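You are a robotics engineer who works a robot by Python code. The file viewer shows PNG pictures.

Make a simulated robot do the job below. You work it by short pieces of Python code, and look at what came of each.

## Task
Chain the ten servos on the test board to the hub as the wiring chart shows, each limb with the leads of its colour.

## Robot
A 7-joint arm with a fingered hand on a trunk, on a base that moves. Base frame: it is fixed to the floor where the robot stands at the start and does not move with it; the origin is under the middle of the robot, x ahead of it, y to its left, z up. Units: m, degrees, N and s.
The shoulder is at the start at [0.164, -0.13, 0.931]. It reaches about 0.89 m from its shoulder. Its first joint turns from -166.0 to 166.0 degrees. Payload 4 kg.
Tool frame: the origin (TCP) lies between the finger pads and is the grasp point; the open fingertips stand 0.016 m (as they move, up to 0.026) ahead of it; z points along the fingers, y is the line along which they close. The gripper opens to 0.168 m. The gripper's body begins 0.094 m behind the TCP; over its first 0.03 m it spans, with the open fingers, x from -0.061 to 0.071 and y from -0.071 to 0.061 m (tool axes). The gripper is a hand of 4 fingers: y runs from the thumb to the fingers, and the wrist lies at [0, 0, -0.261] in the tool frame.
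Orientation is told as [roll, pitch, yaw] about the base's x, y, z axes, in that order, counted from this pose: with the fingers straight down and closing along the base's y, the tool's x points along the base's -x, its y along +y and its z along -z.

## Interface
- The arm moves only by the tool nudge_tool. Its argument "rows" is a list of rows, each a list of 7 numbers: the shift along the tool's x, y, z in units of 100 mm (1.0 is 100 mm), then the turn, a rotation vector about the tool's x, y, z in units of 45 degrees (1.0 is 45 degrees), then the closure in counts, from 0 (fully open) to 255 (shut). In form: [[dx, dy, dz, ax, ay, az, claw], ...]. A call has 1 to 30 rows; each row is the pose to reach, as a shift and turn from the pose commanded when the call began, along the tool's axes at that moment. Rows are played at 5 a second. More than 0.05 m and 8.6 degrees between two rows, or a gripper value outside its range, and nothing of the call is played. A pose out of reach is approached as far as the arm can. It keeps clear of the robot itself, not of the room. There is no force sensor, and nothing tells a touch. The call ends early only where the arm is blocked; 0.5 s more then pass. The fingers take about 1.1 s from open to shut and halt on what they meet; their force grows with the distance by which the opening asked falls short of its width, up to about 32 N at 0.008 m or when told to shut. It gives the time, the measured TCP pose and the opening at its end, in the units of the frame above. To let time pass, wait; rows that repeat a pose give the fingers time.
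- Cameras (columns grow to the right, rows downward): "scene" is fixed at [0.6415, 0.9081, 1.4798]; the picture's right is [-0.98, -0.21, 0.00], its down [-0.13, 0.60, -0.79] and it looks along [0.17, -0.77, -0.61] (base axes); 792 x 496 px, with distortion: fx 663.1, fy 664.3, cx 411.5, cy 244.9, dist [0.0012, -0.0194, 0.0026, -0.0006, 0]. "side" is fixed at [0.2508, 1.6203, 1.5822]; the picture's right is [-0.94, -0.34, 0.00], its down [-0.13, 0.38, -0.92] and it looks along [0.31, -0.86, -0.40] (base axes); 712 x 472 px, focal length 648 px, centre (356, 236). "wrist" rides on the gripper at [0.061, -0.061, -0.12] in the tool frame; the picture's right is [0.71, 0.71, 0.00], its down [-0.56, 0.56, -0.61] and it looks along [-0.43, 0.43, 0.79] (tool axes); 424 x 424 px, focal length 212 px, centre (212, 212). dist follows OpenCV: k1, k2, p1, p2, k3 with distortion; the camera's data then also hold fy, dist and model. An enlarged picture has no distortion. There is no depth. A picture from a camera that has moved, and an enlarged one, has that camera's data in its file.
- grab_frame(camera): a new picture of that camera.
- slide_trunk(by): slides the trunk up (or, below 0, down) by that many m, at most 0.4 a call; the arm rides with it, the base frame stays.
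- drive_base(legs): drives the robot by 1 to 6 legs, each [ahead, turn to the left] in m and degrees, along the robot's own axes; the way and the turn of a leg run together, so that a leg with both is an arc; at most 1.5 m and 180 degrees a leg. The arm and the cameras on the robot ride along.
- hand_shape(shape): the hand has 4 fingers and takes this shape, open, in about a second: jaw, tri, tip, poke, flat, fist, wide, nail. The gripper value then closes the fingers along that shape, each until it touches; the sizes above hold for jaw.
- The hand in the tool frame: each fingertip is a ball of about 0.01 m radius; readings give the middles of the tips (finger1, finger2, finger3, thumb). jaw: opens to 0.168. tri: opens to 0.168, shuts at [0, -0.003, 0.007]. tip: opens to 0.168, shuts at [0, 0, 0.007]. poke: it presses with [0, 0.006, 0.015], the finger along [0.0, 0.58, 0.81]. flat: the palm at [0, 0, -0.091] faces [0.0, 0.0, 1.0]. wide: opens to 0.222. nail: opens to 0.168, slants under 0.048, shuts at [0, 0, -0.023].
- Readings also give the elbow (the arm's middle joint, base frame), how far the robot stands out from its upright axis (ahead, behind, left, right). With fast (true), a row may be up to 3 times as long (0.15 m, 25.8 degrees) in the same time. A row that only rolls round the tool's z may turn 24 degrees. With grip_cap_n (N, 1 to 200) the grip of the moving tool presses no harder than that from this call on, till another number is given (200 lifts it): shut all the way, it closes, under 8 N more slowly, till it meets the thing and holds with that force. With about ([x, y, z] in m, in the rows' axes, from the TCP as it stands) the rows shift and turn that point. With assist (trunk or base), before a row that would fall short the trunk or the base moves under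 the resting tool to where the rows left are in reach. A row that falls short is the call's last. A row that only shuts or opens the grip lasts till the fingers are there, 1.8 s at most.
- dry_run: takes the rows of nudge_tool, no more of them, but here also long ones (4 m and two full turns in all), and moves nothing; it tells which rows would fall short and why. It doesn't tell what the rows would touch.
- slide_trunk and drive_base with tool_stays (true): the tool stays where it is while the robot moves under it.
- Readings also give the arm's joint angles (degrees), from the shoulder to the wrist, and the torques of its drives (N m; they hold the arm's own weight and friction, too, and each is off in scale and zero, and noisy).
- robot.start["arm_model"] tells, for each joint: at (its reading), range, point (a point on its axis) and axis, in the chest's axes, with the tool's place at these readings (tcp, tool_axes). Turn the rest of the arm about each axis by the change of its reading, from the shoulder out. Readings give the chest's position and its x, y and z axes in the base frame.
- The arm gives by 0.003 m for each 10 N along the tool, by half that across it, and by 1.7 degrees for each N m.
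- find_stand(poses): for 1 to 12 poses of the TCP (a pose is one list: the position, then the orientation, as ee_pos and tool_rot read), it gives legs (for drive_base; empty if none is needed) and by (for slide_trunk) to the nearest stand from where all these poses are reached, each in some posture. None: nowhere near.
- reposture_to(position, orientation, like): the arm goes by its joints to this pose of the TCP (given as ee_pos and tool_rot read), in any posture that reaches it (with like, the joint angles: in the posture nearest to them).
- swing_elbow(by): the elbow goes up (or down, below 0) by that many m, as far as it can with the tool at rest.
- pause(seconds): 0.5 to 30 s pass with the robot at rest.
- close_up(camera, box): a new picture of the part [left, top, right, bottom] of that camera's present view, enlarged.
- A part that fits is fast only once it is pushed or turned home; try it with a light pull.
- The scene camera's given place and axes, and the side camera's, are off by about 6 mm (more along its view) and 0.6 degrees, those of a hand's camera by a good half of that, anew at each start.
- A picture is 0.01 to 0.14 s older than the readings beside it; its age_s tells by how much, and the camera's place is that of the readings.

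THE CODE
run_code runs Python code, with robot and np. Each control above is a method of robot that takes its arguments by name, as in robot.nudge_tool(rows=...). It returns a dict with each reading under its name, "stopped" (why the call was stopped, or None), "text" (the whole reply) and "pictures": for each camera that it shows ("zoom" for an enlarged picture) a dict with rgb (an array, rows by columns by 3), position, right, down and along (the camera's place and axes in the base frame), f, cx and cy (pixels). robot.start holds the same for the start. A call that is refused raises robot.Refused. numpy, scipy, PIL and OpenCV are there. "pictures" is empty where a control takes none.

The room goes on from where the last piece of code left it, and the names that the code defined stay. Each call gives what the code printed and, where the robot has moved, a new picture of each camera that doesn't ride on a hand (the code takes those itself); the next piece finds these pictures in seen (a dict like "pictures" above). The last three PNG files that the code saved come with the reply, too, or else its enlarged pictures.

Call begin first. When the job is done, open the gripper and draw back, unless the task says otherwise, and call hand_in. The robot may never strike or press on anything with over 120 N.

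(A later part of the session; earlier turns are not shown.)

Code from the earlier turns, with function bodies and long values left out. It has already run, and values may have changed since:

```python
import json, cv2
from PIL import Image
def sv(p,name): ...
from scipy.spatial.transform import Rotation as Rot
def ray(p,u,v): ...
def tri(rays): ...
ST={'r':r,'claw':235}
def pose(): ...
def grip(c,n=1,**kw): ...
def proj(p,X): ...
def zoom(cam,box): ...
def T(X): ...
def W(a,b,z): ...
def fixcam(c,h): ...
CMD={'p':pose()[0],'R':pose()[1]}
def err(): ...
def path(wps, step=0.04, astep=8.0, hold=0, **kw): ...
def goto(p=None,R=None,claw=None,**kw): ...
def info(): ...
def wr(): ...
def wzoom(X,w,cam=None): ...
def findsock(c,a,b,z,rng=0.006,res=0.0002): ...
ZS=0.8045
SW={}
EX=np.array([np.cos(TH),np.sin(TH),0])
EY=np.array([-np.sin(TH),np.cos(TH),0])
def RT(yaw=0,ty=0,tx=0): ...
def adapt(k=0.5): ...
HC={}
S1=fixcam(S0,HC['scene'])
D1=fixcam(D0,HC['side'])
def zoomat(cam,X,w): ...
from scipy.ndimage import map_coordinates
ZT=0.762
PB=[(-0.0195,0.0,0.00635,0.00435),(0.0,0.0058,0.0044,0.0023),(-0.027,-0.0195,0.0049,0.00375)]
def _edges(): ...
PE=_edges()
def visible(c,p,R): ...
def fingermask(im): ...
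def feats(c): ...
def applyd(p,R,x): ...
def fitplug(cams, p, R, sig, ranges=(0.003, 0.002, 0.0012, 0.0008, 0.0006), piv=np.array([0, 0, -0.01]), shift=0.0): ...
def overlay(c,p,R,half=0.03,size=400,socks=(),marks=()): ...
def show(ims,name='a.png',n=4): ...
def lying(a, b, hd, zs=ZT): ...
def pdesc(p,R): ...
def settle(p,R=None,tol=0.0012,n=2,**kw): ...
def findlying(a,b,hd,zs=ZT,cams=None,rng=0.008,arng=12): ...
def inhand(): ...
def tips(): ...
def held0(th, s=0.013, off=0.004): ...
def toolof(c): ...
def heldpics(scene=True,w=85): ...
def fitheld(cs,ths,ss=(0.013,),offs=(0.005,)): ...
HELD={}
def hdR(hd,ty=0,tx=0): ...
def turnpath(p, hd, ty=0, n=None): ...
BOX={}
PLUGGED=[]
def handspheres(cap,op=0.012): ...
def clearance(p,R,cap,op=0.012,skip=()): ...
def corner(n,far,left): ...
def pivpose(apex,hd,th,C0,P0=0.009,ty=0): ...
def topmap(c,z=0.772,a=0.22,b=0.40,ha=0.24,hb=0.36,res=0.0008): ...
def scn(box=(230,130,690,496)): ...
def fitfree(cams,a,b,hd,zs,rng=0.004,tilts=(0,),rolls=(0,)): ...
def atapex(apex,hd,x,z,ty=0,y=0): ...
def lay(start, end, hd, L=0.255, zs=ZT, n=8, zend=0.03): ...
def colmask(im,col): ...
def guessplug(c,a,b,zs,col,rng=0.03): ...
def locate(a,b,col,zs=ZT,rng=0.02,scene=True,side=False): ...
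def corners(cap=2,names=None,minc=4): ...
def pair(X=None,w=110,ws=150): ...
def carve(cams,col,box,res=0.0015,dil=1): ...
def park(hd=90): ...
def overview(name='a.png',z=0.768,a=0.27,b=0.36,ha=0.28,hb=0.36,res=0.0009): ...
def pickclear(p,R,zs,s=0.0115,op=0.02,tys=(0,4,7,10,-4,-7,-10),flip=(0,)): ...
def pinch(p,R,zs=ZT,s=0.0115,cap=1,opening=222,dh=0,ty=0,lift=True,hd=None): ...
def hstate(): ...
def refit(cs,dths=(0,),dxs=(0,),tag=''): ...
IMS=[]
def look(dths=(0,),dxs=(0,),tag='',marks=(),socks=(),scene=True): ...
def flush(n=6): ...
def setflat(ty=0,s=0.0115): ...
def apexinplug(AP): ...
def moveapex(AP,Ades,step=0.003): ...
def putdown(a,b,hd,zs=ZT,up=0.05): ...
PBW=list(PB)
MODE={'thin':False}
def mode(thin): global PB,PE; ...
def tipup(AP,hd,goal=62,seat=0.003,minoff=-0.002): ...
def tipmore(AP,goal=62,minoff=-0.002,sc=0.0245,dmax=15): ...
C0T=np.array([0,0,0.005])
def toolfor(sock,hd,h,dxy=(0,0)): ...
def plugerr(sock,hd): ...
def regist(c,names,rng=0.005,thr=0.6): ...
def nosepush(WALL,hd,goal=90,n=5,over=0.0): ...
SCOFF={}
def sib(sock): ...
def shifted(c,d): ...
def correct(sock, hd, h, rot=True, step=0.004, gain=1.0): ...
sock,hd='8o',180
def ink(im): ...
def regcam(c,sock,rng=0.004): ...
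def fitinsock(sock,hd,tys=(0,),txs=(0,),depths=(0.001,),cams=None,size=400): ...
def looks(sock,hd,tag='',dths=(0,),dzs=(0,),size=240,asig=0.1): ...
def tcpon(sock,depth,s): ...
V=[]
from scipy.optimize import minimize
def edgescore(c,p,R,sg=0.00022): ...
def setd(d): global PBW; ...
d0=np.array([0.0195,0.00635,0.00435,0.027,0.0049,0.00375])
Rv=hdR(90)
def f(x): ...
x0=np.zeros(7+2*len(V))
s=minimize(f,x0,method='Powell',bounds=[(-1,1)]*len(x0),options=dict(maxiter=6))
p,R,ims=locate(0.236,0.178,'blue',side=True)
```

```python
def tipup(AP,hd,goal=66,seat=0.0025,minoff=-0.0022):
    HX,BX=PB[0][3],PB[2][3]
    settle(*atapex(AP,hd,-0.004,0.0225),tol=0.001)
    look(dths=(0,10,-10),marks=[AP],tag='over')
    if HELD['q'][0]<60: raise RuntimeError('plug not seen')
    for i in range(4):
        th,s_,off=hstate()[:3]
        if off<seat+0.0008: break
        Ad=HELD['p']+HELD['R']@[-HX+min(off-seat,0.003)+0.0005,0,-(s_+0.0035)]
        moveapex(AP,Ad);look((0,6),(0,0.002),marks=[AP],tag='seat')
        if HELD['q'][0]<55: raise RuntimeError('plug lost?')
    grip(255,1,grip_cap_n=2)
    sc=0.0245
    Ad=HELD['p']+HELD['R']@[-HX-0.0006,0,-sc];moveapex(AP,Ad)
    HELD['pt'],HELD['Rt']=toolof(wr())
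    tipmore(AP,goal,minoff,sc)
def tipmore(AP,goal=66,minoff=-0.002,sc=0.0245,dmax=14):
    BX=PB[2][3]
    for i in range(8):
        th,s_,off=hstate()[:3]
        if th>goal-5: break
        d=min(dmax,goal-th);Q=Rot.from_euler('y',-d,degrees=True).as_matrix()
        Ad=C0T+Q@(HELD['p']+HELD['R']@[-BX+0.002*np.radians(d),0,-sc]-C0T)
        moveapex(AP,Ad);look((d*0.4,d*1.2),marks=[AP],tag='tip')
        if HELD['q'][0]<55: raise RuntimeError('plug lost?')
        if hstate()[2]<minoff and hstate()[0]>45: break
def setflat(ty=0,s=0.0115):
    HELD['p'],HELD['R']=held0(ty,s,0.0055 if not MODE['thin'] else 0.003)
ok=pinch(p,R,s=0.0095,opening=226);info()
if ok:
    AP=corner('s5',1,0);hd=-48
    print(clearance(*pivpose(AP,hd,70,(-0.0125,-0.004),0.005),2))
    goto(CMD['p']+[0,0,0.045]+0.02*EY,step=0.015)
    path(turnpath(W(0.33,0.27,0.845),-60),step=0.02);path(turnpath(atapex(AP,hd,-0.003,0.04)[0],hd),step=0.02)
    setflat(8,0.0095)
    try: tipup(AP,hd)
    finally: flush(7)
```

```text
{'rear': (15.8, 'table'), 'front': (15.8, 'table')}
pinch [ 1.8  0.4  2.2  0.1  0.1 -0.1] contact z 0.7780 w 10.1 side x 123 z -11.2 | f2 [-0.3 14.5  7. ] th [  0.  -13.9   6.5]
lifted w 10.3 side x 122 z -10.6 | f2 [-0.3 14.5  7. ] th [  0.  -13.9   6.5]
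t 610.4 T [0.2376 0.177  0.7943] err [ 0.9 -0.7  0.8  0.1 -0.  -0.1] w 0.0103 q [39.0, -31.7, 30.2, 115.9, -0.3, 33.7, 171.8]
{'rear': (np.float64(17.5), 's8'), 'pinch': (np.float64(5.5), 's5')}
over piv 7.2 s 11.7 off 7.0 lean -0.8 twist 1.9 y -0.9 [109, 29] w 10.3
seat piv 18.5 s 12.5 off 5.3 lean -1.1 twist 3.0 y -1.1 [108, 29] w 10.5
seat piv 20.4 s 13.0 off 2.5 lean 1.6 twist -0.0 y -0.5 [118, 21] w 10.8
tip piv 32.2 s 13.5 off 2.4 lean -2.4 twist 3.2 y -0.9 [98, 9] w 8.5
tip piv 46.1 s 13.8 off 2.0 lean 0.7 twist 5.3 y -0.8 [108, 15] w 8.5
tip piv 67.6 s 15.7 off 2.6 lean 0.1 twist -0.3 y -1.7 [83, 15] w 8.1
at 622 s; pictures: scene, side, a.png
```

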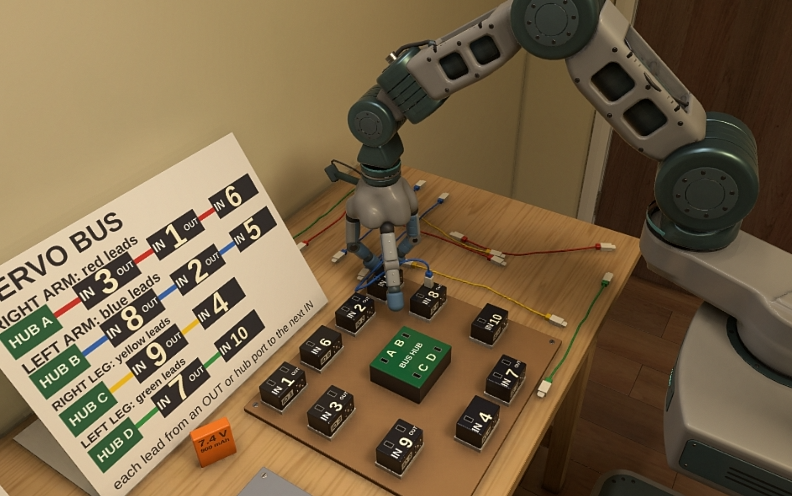

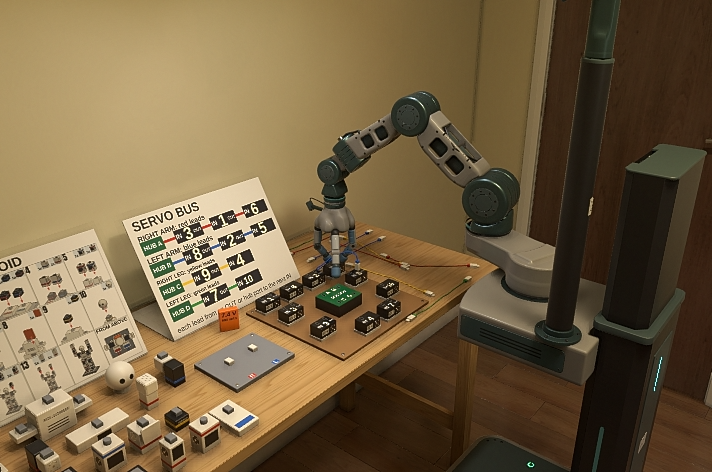

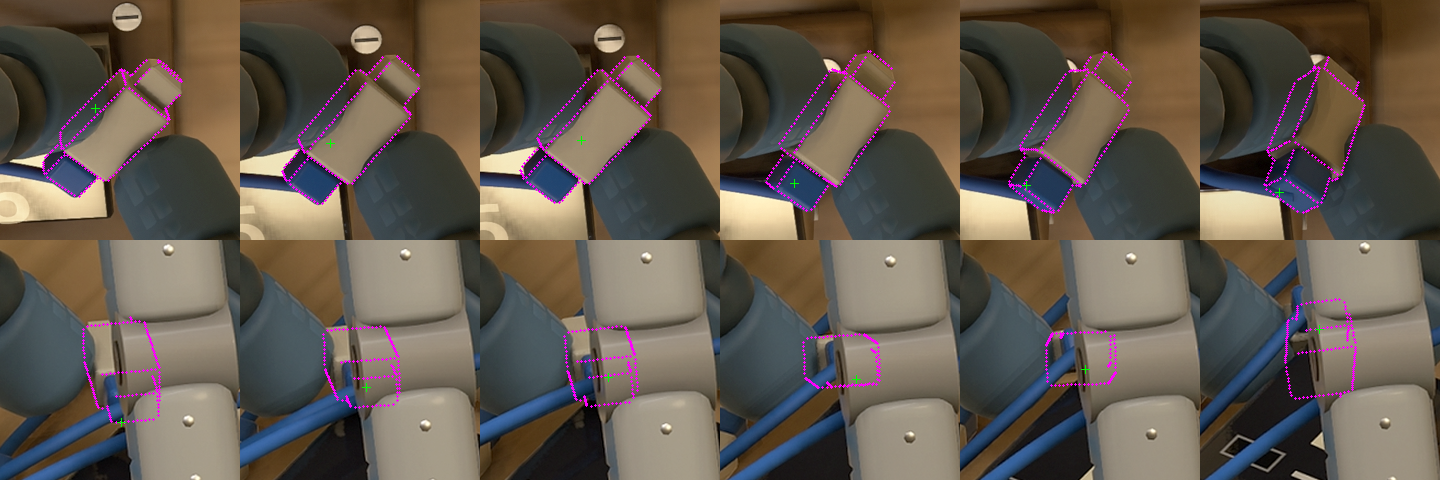

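```python
_refit=refit
def refit(cs,dths=(0,),dxs=(0,),tag=''):
    pt,Rt=toolof(cs[0]);res=[]
    for dth in dths:
      for dx in dxs:
        Q=Rot.from_euler('y',-dth,degrees=True).as_matrix()
        p,R=C0T+Q@(HELD['p']-C0T),Q@HELD['R'];p=p+R[:,0]*dx
        res.append(fitplug(cs[:1],pt+Rt@p,Rt@R,[0.003,0.001,0.002,0.08,0.2,0.08],ranges=(0.0025,0.0015,0.001,0.0007)))
    best=max(res,key=lambda o:o[2][0])
    p,R,q,x=fitplug(cs,best[0],best[1],[0.003,0.002,0.003,0.2,0.25,0.2],ranges=(0.0015,0.001,0.0007,0.0006),shift=0.001)
    if len(q)>1 and q[1]<50:
        p,R,q,x=fitplug(cs[:1],best[0],best[1],[0.002,0.0007,0.002,0.1,0.2,0.1],ranges=(0.0007,0.0006));q=q+[0]
    HELD['p'],HELD['R'],HELD['q']=Rt.T@(p-pt),Rt.T@R,q;HELD['pt'],HELD['Rt']=pt,Rt
    h=hstate();print(tag,'piv %.0f s %.1f off %.1f lean %.0f tw %.0f y %.1f'%(h[0],h[1]*1000,h[2]*1000,h[3],h[4],h[5]*1000),q,'w %.1f'%(ST['r']['grip_width']*1000))
    return p,R
look(tag='again')
tipmore(AP,goal=82,dmax=10)
def leave(up=0.04):
    goto(CMD['p']+CMD['R']@[0.003,0,0],step=0.003,grip_cap_n=3,hold=1);goto(CMD['p']+[0,0,up],step=0.008,hold=1)
leave();look((0,-8),tag='free');flush()
```

```text
again piv 67 s 15.5 off 2.5 lean -0 tw -0 y -1.7 [87, 0] w 8.1
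tip piv 73 s 15.6 off 1.7 lean -1 tw 1 y -1.6 [80, 0] w 7.7
tip piv 76 s 15.1 off 0.4 lean -5 tw 4 y -2.2 [54, 0] w 7.4
Traceback (most recent call last):
  File "code85", line 18, in <module>
    tipmore(AP,goal=82,dmax=10)
    ~~~~~~~^^^^^^^^^^^^^^^^^^^^
  File "code84", line 26, in tipmore
    if HELD['q'][0]<55: raise RuntimeError('plug lost?')
                        ^^^^^^^^^^^^^^^^^^^^^^^^^^^^^^^^
RuntimeError: plug lost?
at 624 s; pictures: scene, side, 1178_zoom.png, 1181_zoom.png, 1182_zoom.png
```

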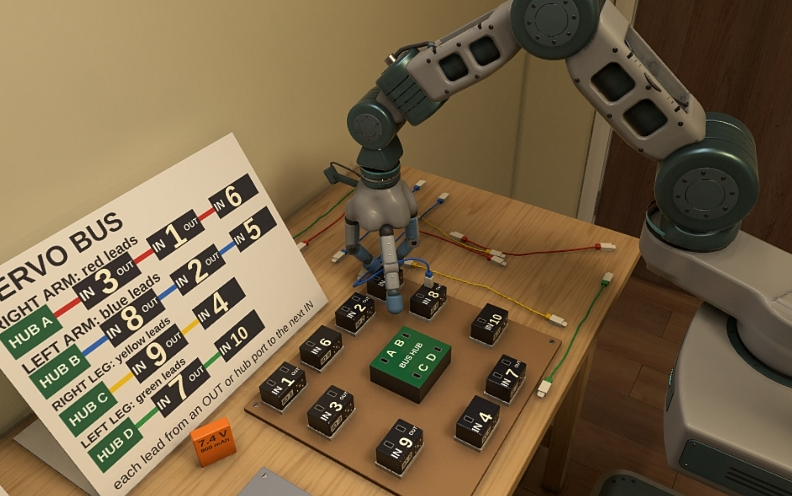

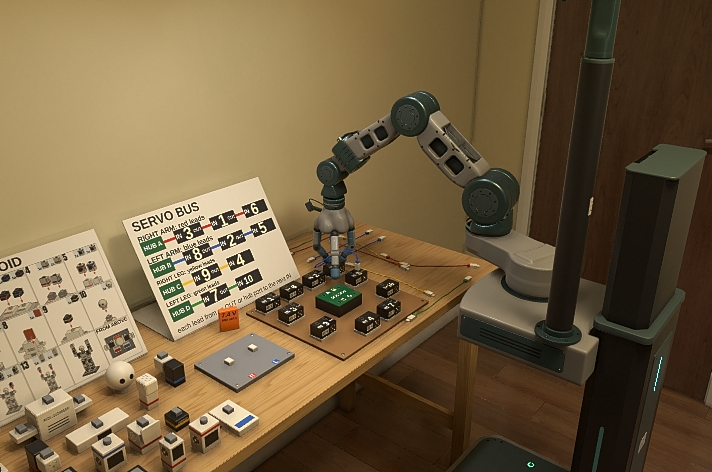

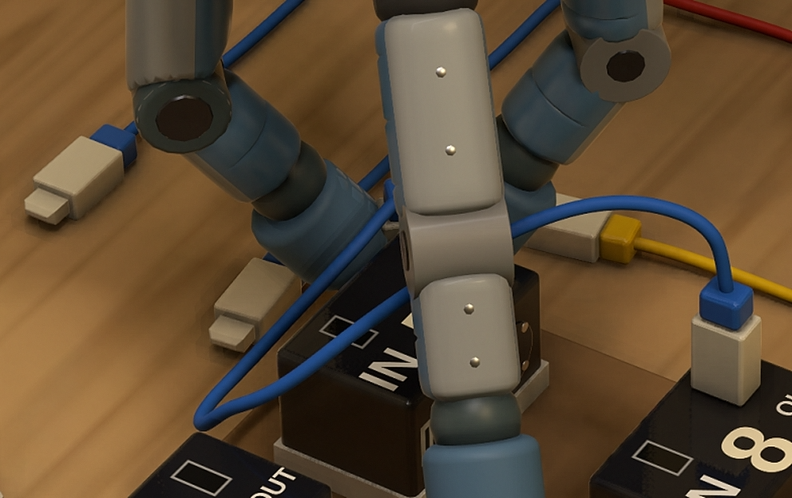

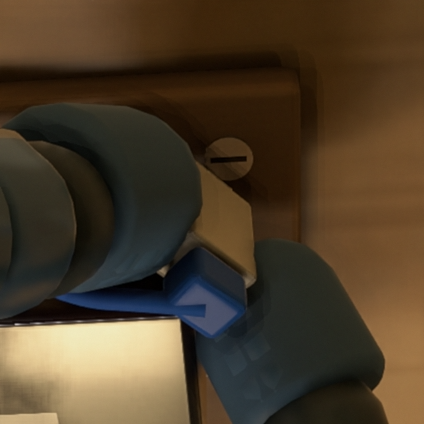

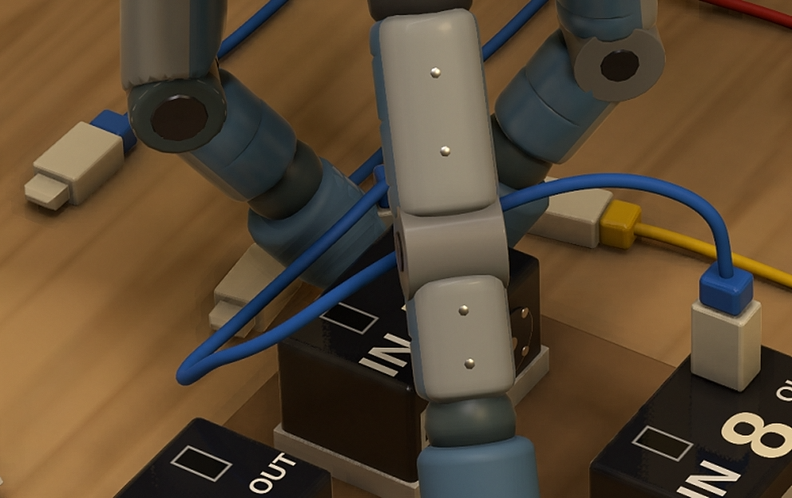

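```python
def leave(up=0.04):
    goto(CMD['p']+CMD['R']@[0.003,0,0],step=0.003,grip_cap_n=3,hold=1);goto(CMD['p']+[0,0,up],step=0.008,hold=1)
IMS.clear()
leave();look((0,-8,8),tag='free')
path(turnpath(W(0.31,0.37,0.875),20),step=0.015)
path(turnpath(W(0.312,0.41,0.86),90),step=0.015,hold=2);look((0,-8,8),tag='free');flush()
sv(zoomat('scene',W(0.3,0.42,0.83),200),'b.png')
```

```text
free piv 76 s 15.1 off 0.9 lean -5 tw 5 y -2.2 [56, 0] w 7.4
free piv 87 s 15.4 off -1.8 lean -1 tw 1 y -0.6 [76, 76] w 7.3
at 631 s; pictures: scene, side, a.png, b.png
```

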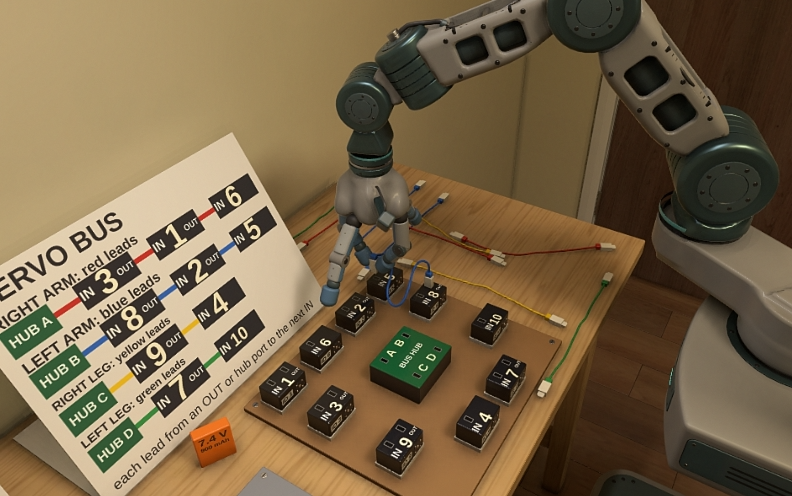

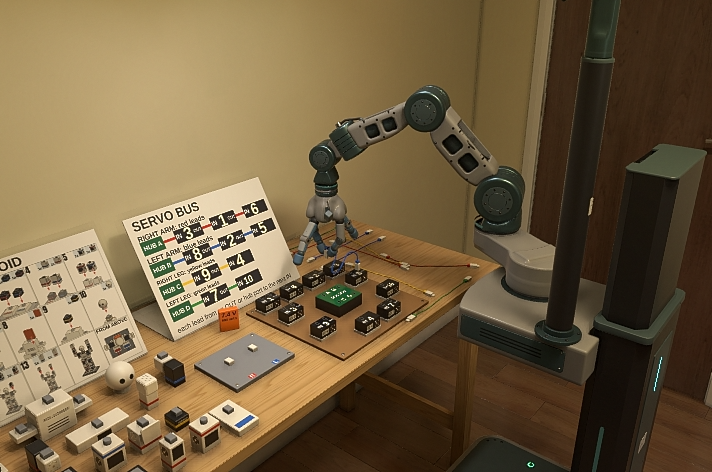

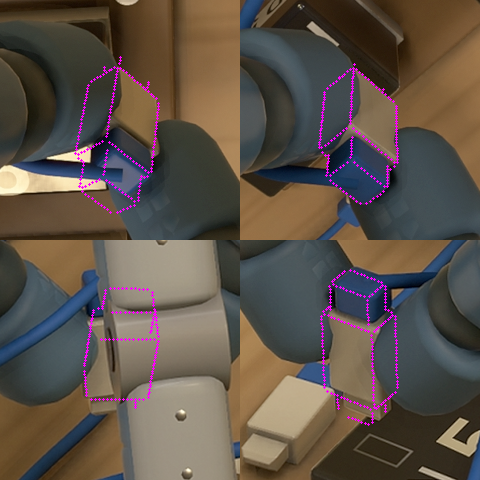

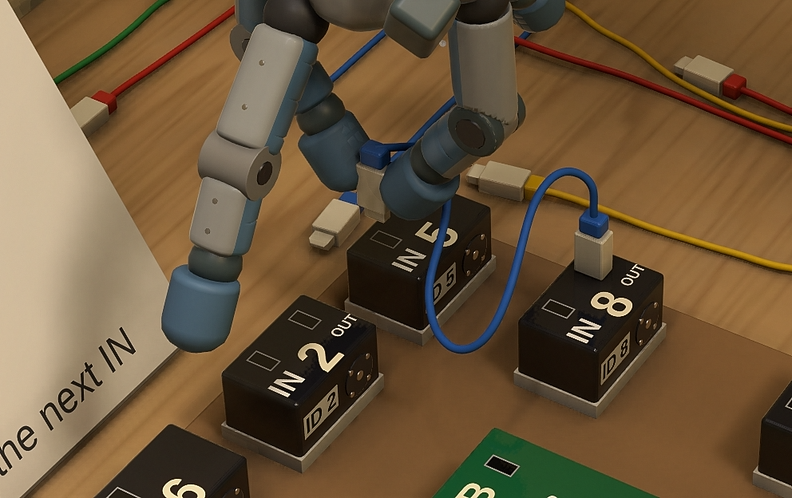

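```python
sock,hd='2i',90
settle(SW[sock]+[0,0,0.045],hdR(90),step=0.012)
e,a=looks(sock,hd,'above',dths=(-10,-5,0,5,10),dzs=(-0.003,0,0.003),size=500);print(np.round(hstate(),4));flush()
```

```text
above tip [ 0.6  0.9 18.8] ang [1.6 1.4 1.5] | piv 88 s 15.4 off -1.7 [69, 82] reg [0.7 0.2] [0.1 0.5] errz 0.0
[88.4944  0.0154 -0.0017 -1.7564  1.2861 -0.0007]
at 633 s; pictures: scene, side, a.png
```

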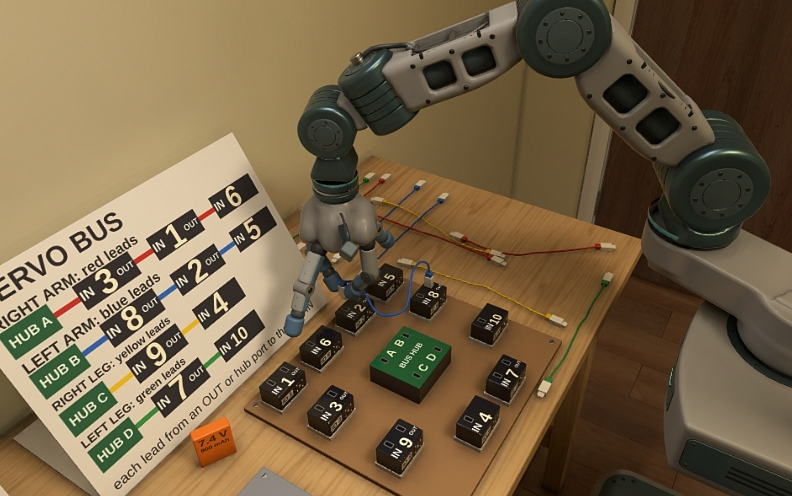

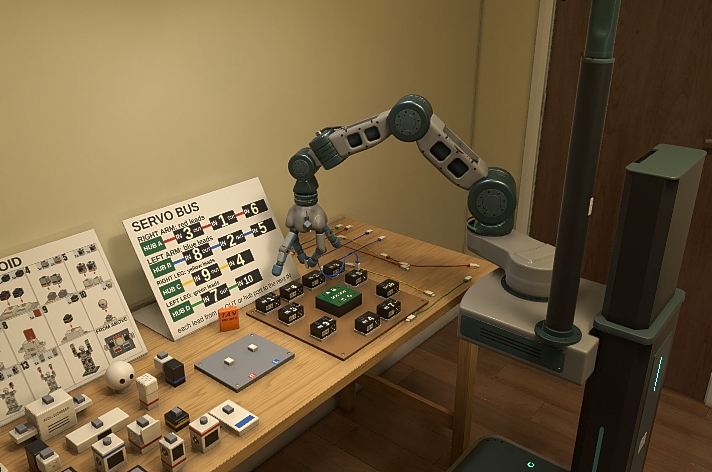

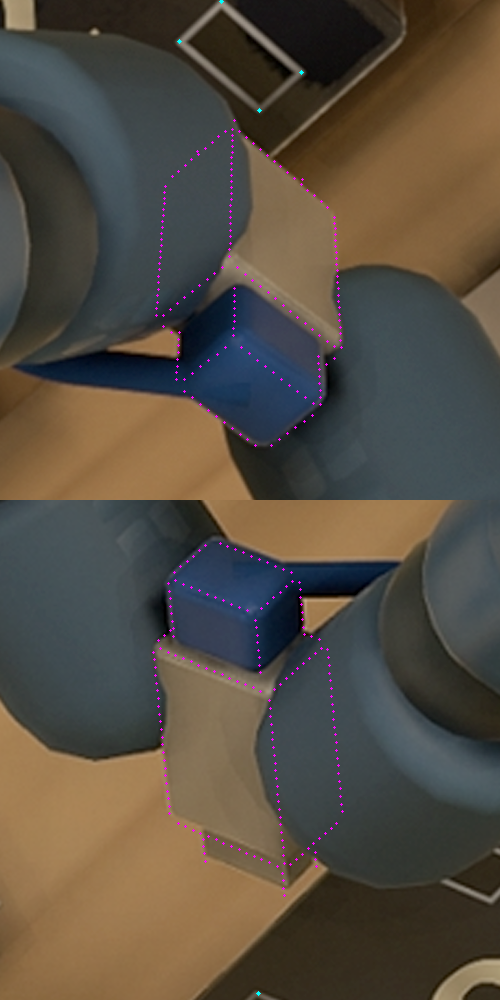

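```python
def centre(sock,hd,h=0.0015,n=5,tol=0.0004,asig=0.03):
    correct(sock,hd,0.005);e,a=looks(sock,hd,'5mm',asig=0.05)
    for i in range(n):
        correct(sock,hd,h,rot=(i==0 and np.abs(a).max()>1.5),gain=0.85);e,a=looks(sock,hd,'ctr',asig=asig)
        if np.abs(e[:2]).max()<tol and e[2]<0.003: break
    return e,a
def wiggle(r=0.0008,dz=0.0,n=1):
    p0=CMD['p'].copy();wps=[]
    for k in range(1,6*n+1):
        t=k*np.pi/3;wps.append((p0+r*(np.cos(t)*EX+np.sin(t)*EY)-[0,0,dz*k/(6*n)],None,None))
    path(wps+[(p0-[0,0,dz],None,None)],hold=1)
e,a=centre(sock,hd)
goto(CMD['p']-[0,0,e[2]+0.0025],step=0.0015,hold=2);e,a=looks(sock,hd,'down',dzs=(0,0.002),asig=0.05)
for i in range(2):
    wiggle(0.001,0.0015);e,a=looks(sock,hd,'wig',dzs=(0,0.0015),asig=0.05);print('   ',tips(),ST['r']['joint torques'][2:4])
flush()
```

```text
5mm tip [-0.5  1.4  4.4] ang [ 0.2 -0.2 -0.3] | piv 89 s 14.7 off -2.1 [65, 87] reg [0.5 0.6] [0.1 0.6] errz -0.3
ctr tip [0.2 0.4 2.2] ang [ 0.1 -0.4 -0.4] | piv 89 s 14.1 off -2.4 [63, 81] reg [0.1 0.2] [0.1 0.6] errz 0.4
down tip [-0.3  0.2 -1.2] ang [ 0.7  0.2 -1.3] | piv 88 s 13.5 off -2.2 [64, 80] reg [-0.5  1.2] [-0.   0.6] errz 0.3
wig tip [-0.2  0.  -1.6] ang [ 1.6  2.4 -1.5] | piv 86 s 12.5 off -2.1 [74, 94] reg [1.2 1.3] [-0.   0.7] errz 0.5
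    w 7.5 side x 112 z -3.0 | f2 [ 0.1 12.2  6.2] th [  0.1 -11.1   5.9] [-16.76, -4.47]
wig tip [-0.4  0.  -1.9] ang [ 3.3  1.4 -1. ] | piv 87 s 11.1 off -2.4 [77, 86] reg [0.6 1.9] [0.  0.7] errz -0.5
    w 7.5 side x 112 z -3.0 | f2 [ 0.1 12.2  6.2] th [  0.1 -11.1   5.9] [-17.12, -4.75]
at 640 s; pictures: scene, side, a.png
```

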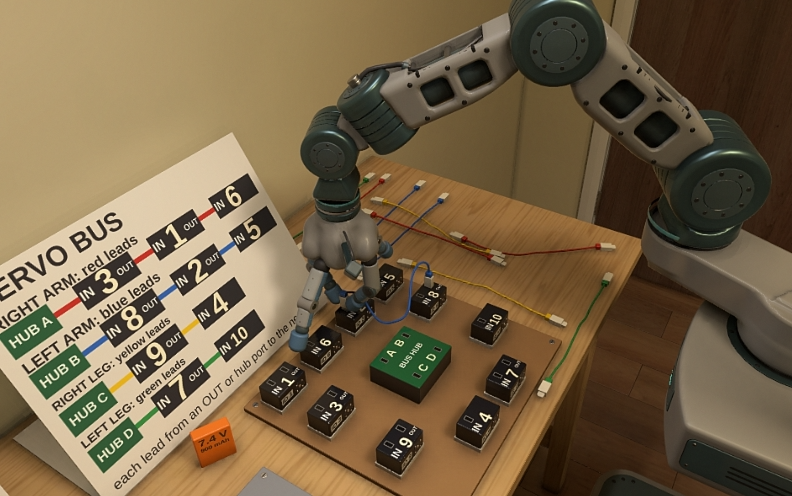

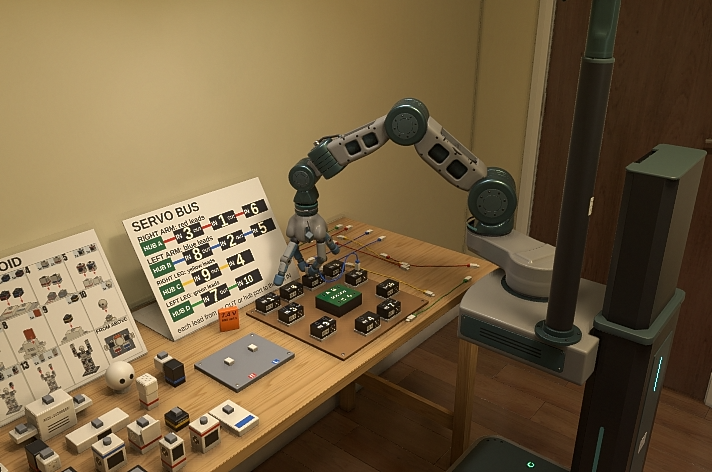

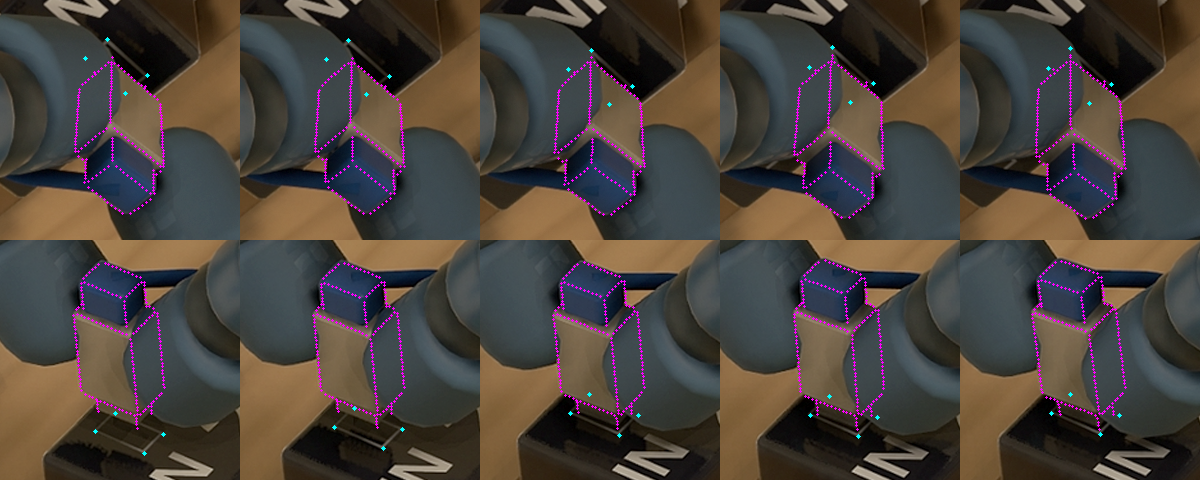

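```python
grip(255,5,grip_cap_n=25);print(tips());e,a=looks(sock,hd,'firm',dzs=(0,0.0015),asig=0.05)
for dz in (0.003,0.002,0.002,0.002):
    if np.abs(a).max()>12 or e[2]<-0.0062 or hstate()[1]+(0.007+e[2])<0.0112: break
    goto(CMD['p']-[0,0,dz],step=0.0015,hold=2);e,a=looks(sock,hd,'down',dzs=(0,0.002),asig=0.05);print('    ',tips(),ST['r']['joint torques'][2:4])
flush()
```

```text
w 7.7 side x 98 z 5.2 | f2 [ 0.  11.4  5.1] th [-0.5 -9.   5. ]
firm tip [-0.3  0.1 -1.9] ang [ 3.4  0.4 -1. ] | piv 88 s 10.1 off -2.7 [48, 75] reg [0.2 1. ] [-0.   0.7] errz -0.4
down tip [-0.5  0.3 -1.7] ang [ 4.   0.6 -0.7] | piv 88 s 9.6 off -2.6 [55, 74] reg [0.3 1.4] [-0.   0.7] errz 1.6
     w 8.1 side x 96 z 4.7 | f2 [ 0.  11.4  5.1] th [-0.5 -9.   5. ] [-15.69, -3.99]
down tip [-0.4  0.3 -2.1] ang [ 3.5 -0.1 -0.4] | piv 88 s 9.7 off -2.3 [55, 73] reg [1.1 0.4] [0.  0.7] errz 4.1
     w 8.1 side x 96 z 4.7 | f2 [ 0.  11.4  5.1] th [-0.5 -9.   5. ] [-14.06, -3.18]
down tip [-0.9  0.5 -2.8] ang [ 3.9  0.1 -0.7] | piv 88 s 8.7 off -2.9 [53, 78] reg [1.3 0.8] [-0.   0.7] errz 3.9
     w 8.2 side x 96 z 4.7 | f2 [ 0.  11.4  5.1] th [-0.5 -9.   5. ] [-14.01, -3.28]
down tip [-1.3  0.6 -4.7] ang [ 4.2  0.2 -0. ] | piv 88 s 7.9 off -3.4 [53, 70] reg [0.6 1.3] [-0.   0.7] errz 3.7
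     w 8.3 side x 96 z 4.7 | f2 [-0.3  9.9  4.5] th [-0.5 -9.   5. ] [-14.59, -3.37]
at 645 s; pictures: scene, side, a.png
```

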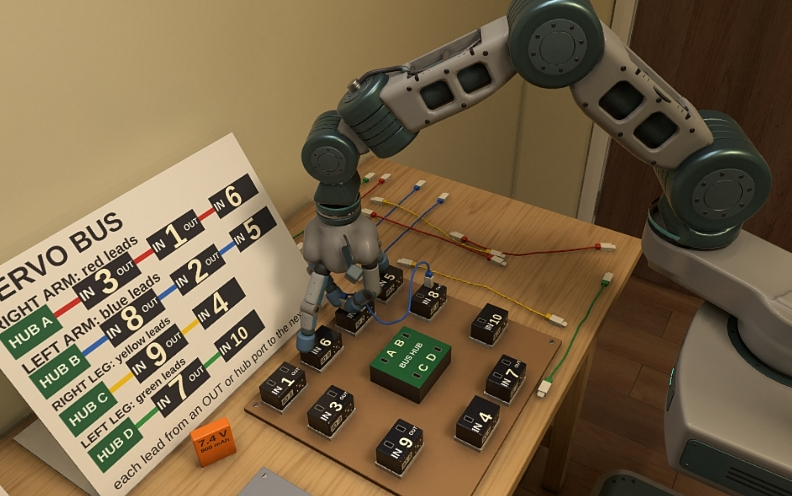

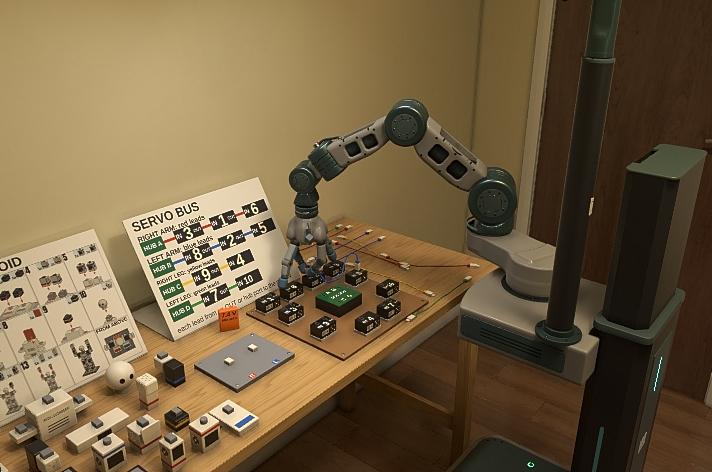

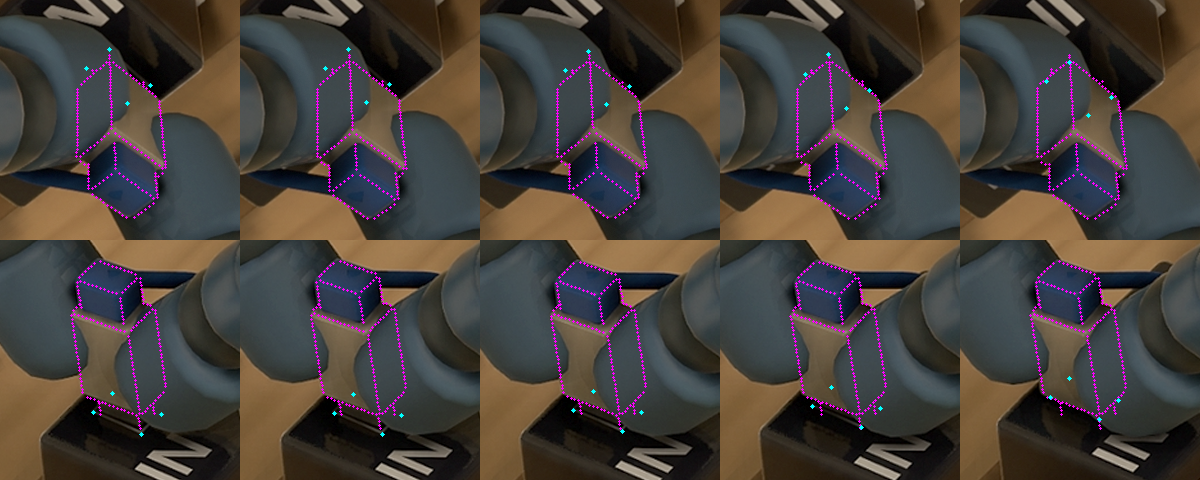

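```python
def unload():
    ez=err()[2]
    if ez>1: goto(CMD['p']+[0,0,(ez-0.5)/1000],step=0.004)
def seatpics(sock,hd,size=240,tys=(0,),depths=(0.003,0.005,0.007)):
    p,R=fitinsock(sock,hd,tys=tys,depths=depths,size=size);return p,R,ZS-(p+R[:,2]*0.007)[2]
def presshome(sock,hd,claw=249,fmax=6.0):
    p,R,dep=seatpics(sock,hd)
    top=p-R[:,2]*0.0275
    reg=HELD['pt']-pose()[0]
    settle(top+[0,0,0.0175],hdR(hd),tol=0.001,step=0.008)
    grip(claw,1,grip_cap_n=2);print(tips())
    p,R,dep=seatpics(sock,hd,depths=(dep,))
    d=(p-R[:,2]*0.0275)-HELD['pt'];goto(CMD['p']+d*[1,1,0],hold=1)
    z0=err()[2]
    for i in range(9):
        goto(CMD['p']-[0,0,0.004 if i==0 else 0.002],step=0.002,hold=1);ez=err()[2]
        print('   z %.4f errz %.1f'%(pose()[0][2],ez),tips(),ST['r']['joint torques'][2:4])
        if ez>fmax: break
    p,R,dep=seatpics(sock,hd,depths=(0.005,0.007))
    goto(CMD['p']+[0,0,0.010],step=0.005);grip(205,1)
    return seatpics(sock,hd,depths=(0.005,0.007))[2]
unload();grip(212,1);goto(CMD['p']+[0,0,0.012],step=0.004,hold=1)
dep=presshome(sock,hd);print(dep);flush()
```

```text
insock tip [ 0.2  0.1 -6.4] ang [ 0.3  2.  -2.6] | piv 86 s 22.1 off -1.2 y -1.1 [114, 130]
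w 8.1 side x 119 z -7.6 | f2 [-0.3 11.7  5. ] th [  0.3 -12.1   6.7]
insock tip [-0.   0.2 -5.9] ang [-0.3  1.1 -0.5] | piv 89 s 40.1 off -1.8 y 0.6 [78, 108]
   z 0.8456 errz -0.5 w 8.1 side x 119 z -7.6 | f2 [-0.3 11.7  5. ] th [  0.3 -12.1   6.7] [-17.66, -5.38]
   z 0.8460 errz 1.9 w 8.1 side x 119 z -7.6 | f2 [-0.3 11.7  5. ] th [  0.3 -12.1   6.7] [-17.44, -5.12]
   z 0.8423 errz 0.2 w 8.7 side x 119 z -7.6 | f2 [0.  9.3 5.3] th [  0.3 -12.1   6.7] [-16.89, -4.44]
   z 0.8417 errz 1.6 w 8.8 side x 119 z -7.6 | f2 [0.  9.3 5.3] th [  0.3 -12.1   6.7] [-15.66, -3.48]
   z 0.8420 errz 3.9 w 8.9 side x 119 z -7.6 | f2 [-0.1  9.3  4.3] th [  0.3 -12.1   6.7] [-14.46, -3.62]
   z 0.8402 errz 4.1 w 9.2 side x 119 z -7.6 | f2 [-0.1  9.3  4.3] th [  0.3 -12.1   6.7] [-13.64, -2.5]
   z 0.8393 errz 5.2 w 9.5 side x 119 z -7.6 | f2 [-0.1  9.3  4.3] th [  0.3 -12.1   6.7] [-11.87, -1.7]
   z 0.8339 errz 1.8 w 9.2 side x 119 z -7.6 | f2 [ 0.  12.6  6.3] th [ -0.3 -13.    5.7] [-15.74, -3.79]
   z 0.8328 errz 2.7 w 9.5 side x 119 z -7.6 | f2 [ 0.  12.6  6.3] th [ -0.3 -13.    5.7] [-15.04, -2.98]
insock tip [-0.4  0.3 -6.8] ang [-0.6  0.3 -1.6] | piv 90 s 23.7 off 0.0 y 0.1 [55, 78]
insock tip [-0.2  0.4 -6.8] ang [-0.5  0.6 -1.6] | piv 89 s 31.1 off 0.7 y -0.7 [118, 118]
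0.006773288955730705
at 664 s; pictures: scene, side, a.png
```

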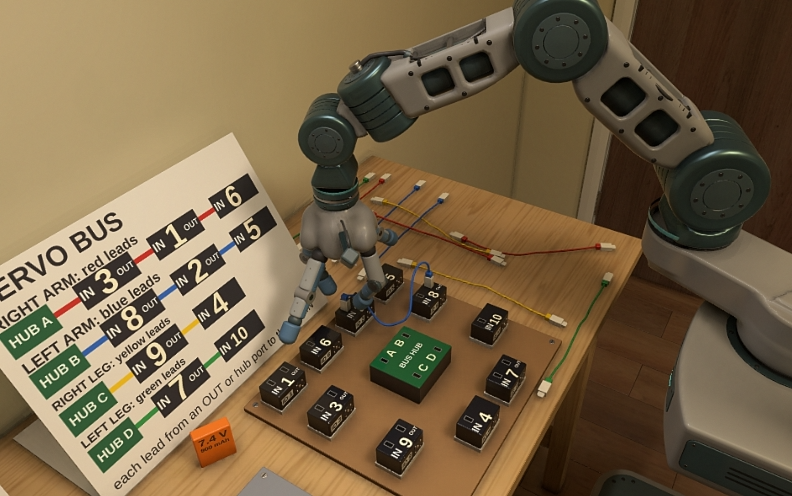

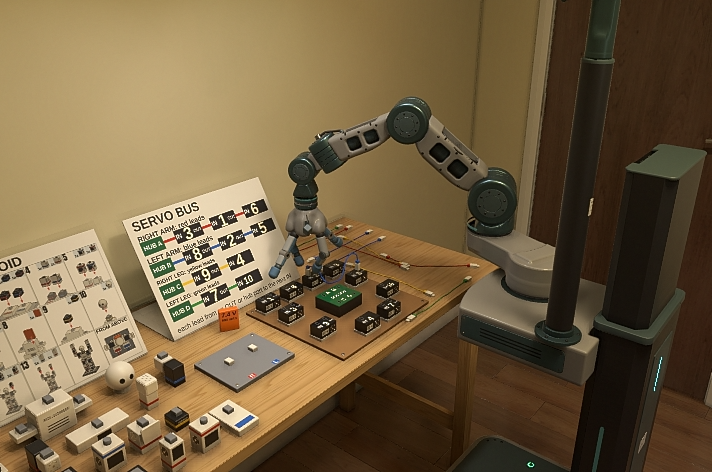

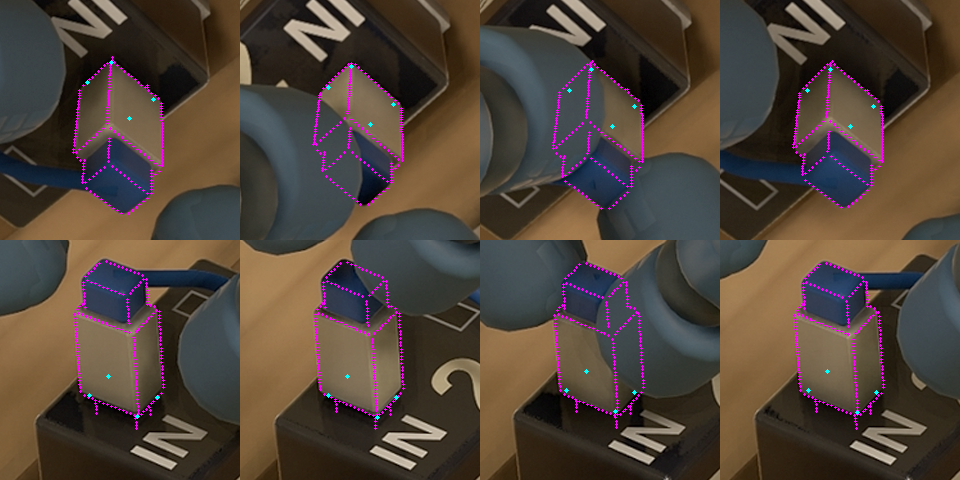

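```python
def pulltest(sock,hd,cap=3,s=0.017):
    settle(SW[sock]+[0,0,s+0.005],hdR(hd),claw=215,tol=0.001,step=0.006)
    grip(255,2,grip_cap_n=2);grip(255,3,grip_cap_n=cap);t0=np.array(ST['r']['joint torques'][2:4])
    goto(CMD['p']+[0,0,0.003],step=0.001,hold=2);print('pull errz %.1f'%err()[2],np.array(ST['r']['joint torques'][2:4])-t0,tips())
    grip(208,1);goto(CMD['p']+[0,0,0.008],step=0.005,hold=1)
    return seatpics(sock,hd,depths=(0.003,0.005,0.007))[2]
print(pulltest(sock,hd,cap=5));PLUGGED.append('2i');flush()
goto(CMD['p']+[0,0,0.06],step=0.012,claw=190);park(90);overview('b.png')
```

```text
pull errz -0.9 [-1.84 -1.36] w 7.8 side x 102 z 2.5 | f2 [ 0.1 15.3  7.2] th [  0.8 -13.3   7.1]
insock tip [-0.3  0.4 -6.4] ang [-1.   0.4 -1.2] | piv 89 s 28.2 off -1.4 y -0.5 [126, 130]
0.006421787317299366
at 677 s; pictures: scene, side, a.png, b.png
```

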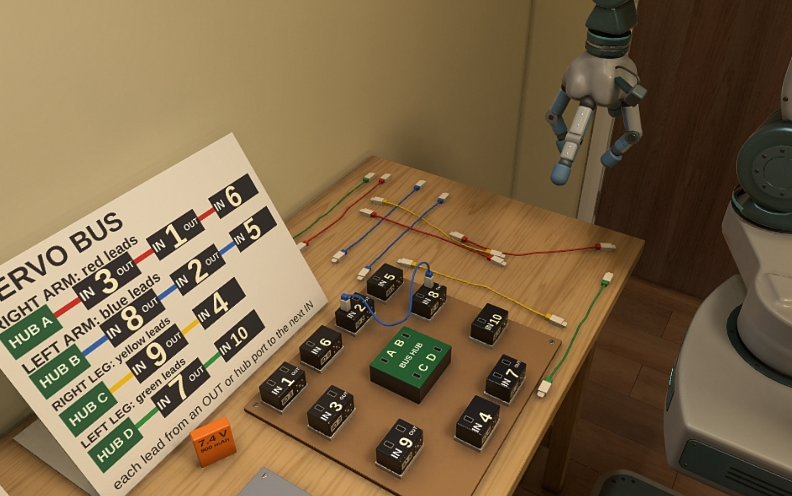

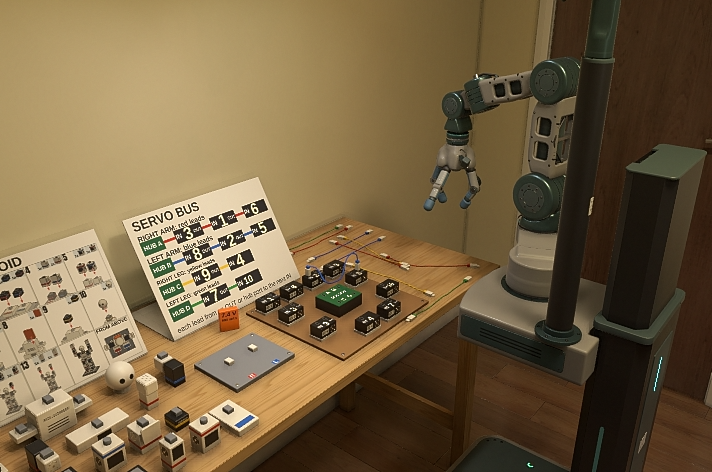

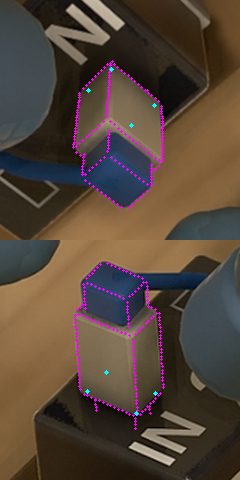

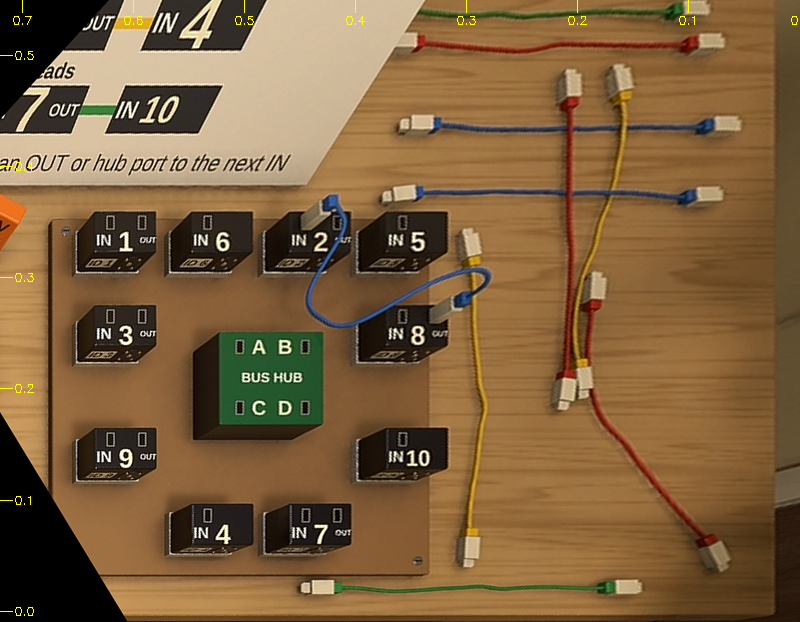

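```python
c=fixcam(zoom('side',[130,250,400,430]),HC['side'])
Image.fromarray(topmap(c,z=0.765,a=0.22,b=0.78,ha=0.26,hb=0.26,res=0.0009)).save('a.png')
for tgt in [(0.2,0.85),(0.32,0.70),(0.06,0.78),(0.48,0.16),(0.54,0.09),(0.51,0.34)]:
    p=W(*tgt,0.778);R=hdR(90)
    rows=[[float(x) for x in list(CMD['R'].T@(p-CMD['p'])*10)+list(Rot.from_matrix(CMD['R'].T@R).as_rotvec(degrees=True)/45)+[190]]]
    print(tgt,robot.dry_run(rows=rows)['text'][:260].replace('\n',' '))
```

```text
(0.2, 0.85) every row is in reach fingertips at the last pose, as now bent (base frame): [[0.942, 0.727, 0.79], [0.929, 0.599, 0.771], [0.859, 0.493, 0.792], [0.871, 0.62, 0.771]]
(0.32, 0.7) every row is in reach fingertips at the last pose, as now bent (base frame): [[1.005, 0.545, 0.791], [0.992, 0.418, 0.772], [0.921, 0.311, 0.792], [0.934, 0.439, 0.772]]
(0.06, 0.78) every row is in reach fingertips at the last pose, as now bent (base frame): [[0.787, 0.708, 0.791], [0.774, 0.58, 0.771], [0.703, 0.474, 0.792], [0.716, 0.601, 0.771]]
(0.48, 0.16) would fall short: row 1 (row 1: the arm can't take that pose from this posture; short by 0.024 m and 0.0 degrees; no clear posture reaches the last pose from here; it does with the base 0.1 m ahead and 0.0 to the left; it does with the tool turned by [6.0, -14
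(0.54, 0.09) would fall short: row 1 (row 1: the arm can't take that pose from this posture; short by 0.107 m and 0.0 degrees; no clear posture reaches the last pose from here; it does with the base 0.1 m ahead and 0.0 to the left; it does with the tool turned by [-10.0, -
(0.51, 0.34) would fall short: row 1 (row 1: the arm can't take that pose from this posture; short by 0.038 m and 0.0 degrees; no clear posture reaches the last pose from here; it does with the base 0.1 m ahead and 0.0 to the left; it does with the tool turned by [6.0, -14
at 677 s; pictures: scene, side, a.png
```

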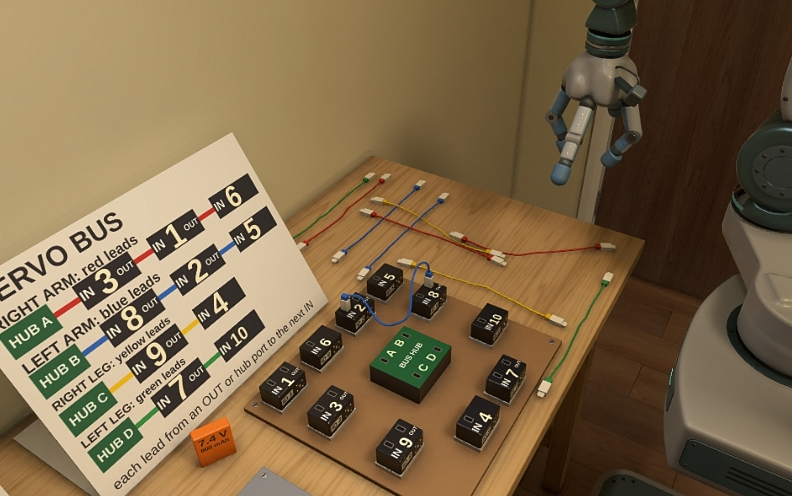

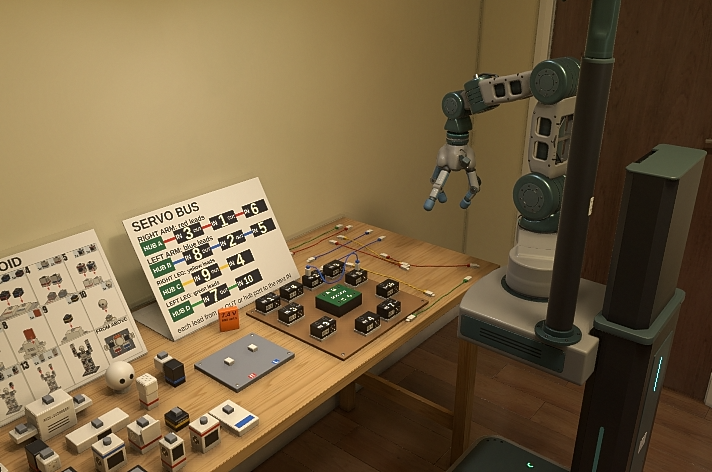

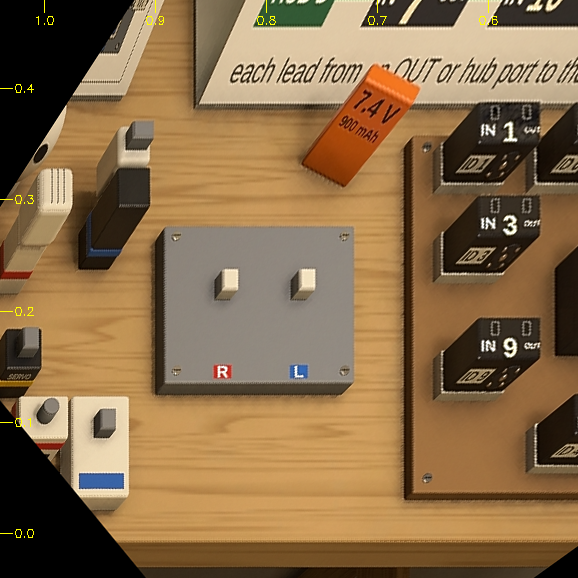

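```python
for a,b in (((227,417),(238,307)),((191,430),(219,309)),((200,466),(221,331)),((235,454),(240,328))): print('bat',T(tri([ray(S1,*a),ray(D1,*b)])[0]))
BOX['bat']=(0.305,0.345,0.722,0.772,0.815);BOX['plate']=(0.125,0.265,0.73,0.90,0.772)
def gopick(a,b,hd,col,zs=ZT,rng=0.02,side=True,z=None):
    u=np.array([np.cos(np.radians(hd)),np.sin(np.radians(hd))]);zh=z or max(zs+0.065,0.84 if (0<a<0.42 and 0.25<b<0.8) else 0)
    path(turnpath(W(a-0.008*u[0],b-0.008*u[1],max(CMD['p'][2],0.90)),hd))
    settle(W(a-0.008*u[0],b-0.008*u[1],zh),hdR(hd),claw=200,tol=0.002)
    mode(False);p,R,ims=locate(a,b,col,zs=zs,rng=rng,side=side);show(ims,'b.png');return p,R
def tocorner(AP,hd,via=(),up=0.05):
    goto(CMD['p']+[0,0,up],step=0.015)
    for v,h in via: path(turnpath(v,h),step=0.02)
    path(turnpath(atapex(AP,hd,-0.003,0.04)[0],hd),step=0.02)
p,R=gopick(0.05,0.075,210,'red')
if abs(R[2,1])<0.3 and pinch(p,R,s=0.0105):
    AP=corner('s10',0,1);hd=138
    tocorner(AP,hd,via=[(W(0.09,0.25,0.86),170)]);setflat(0,0.0105)
    try: tipup(AP,hd,goal=72)
    finally: flush(7)
```

```text
bat [0.3287 0.7165 0.812 ]
bat [0.3496 0.7559 0.8163]
bat [0.3372 0.766  0.7656]
bat [0.3104 0.7311 0.7677]
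guess 1.52 0.0520 0.0718 -156
centre [0.052  0.0723 0.7632] heading -152.6 down 0.1 widthaxis az 117.4 el 1.8 [139, 148]
{'rear': (15.8, 'table'), 'front': (15.8, 'table')}
pinch [-0.7  0.1  1.1  0.2  0.   0.1] contact z 0.7769 w 23.8 side x 120 z -10.8 | f2 [-0.2 20.5  5.6] th [ -0.6 -20.1   5.5]
lifted w 14.7 side x 124 z -11.6 | f2 [ 0.2 17.6  6.6] th [ -0.1 -16.1   7.1]
over piv 10 s 11.4 off 5.1 lean 3 tw -2 y -0.4 [32, 0] w 0.0
Traceback (most recent call last):
  File "code93", line 17, in <module>
    try: tipup(AP,hd,goal=72)
         ~~~~~^^^^^^^^^^^^^^^
  File "code84", line 6, in tipup
    if HELD['q'][0]<60: raise RuntimeError('plug not seen')
                        ^^^^^^^^^^^^^^^^^^^^^^^^^^^^^^^^^^^
RuntimeError: plug not seen
at 696 s; pictures: scene, side, b.png, a.png
```

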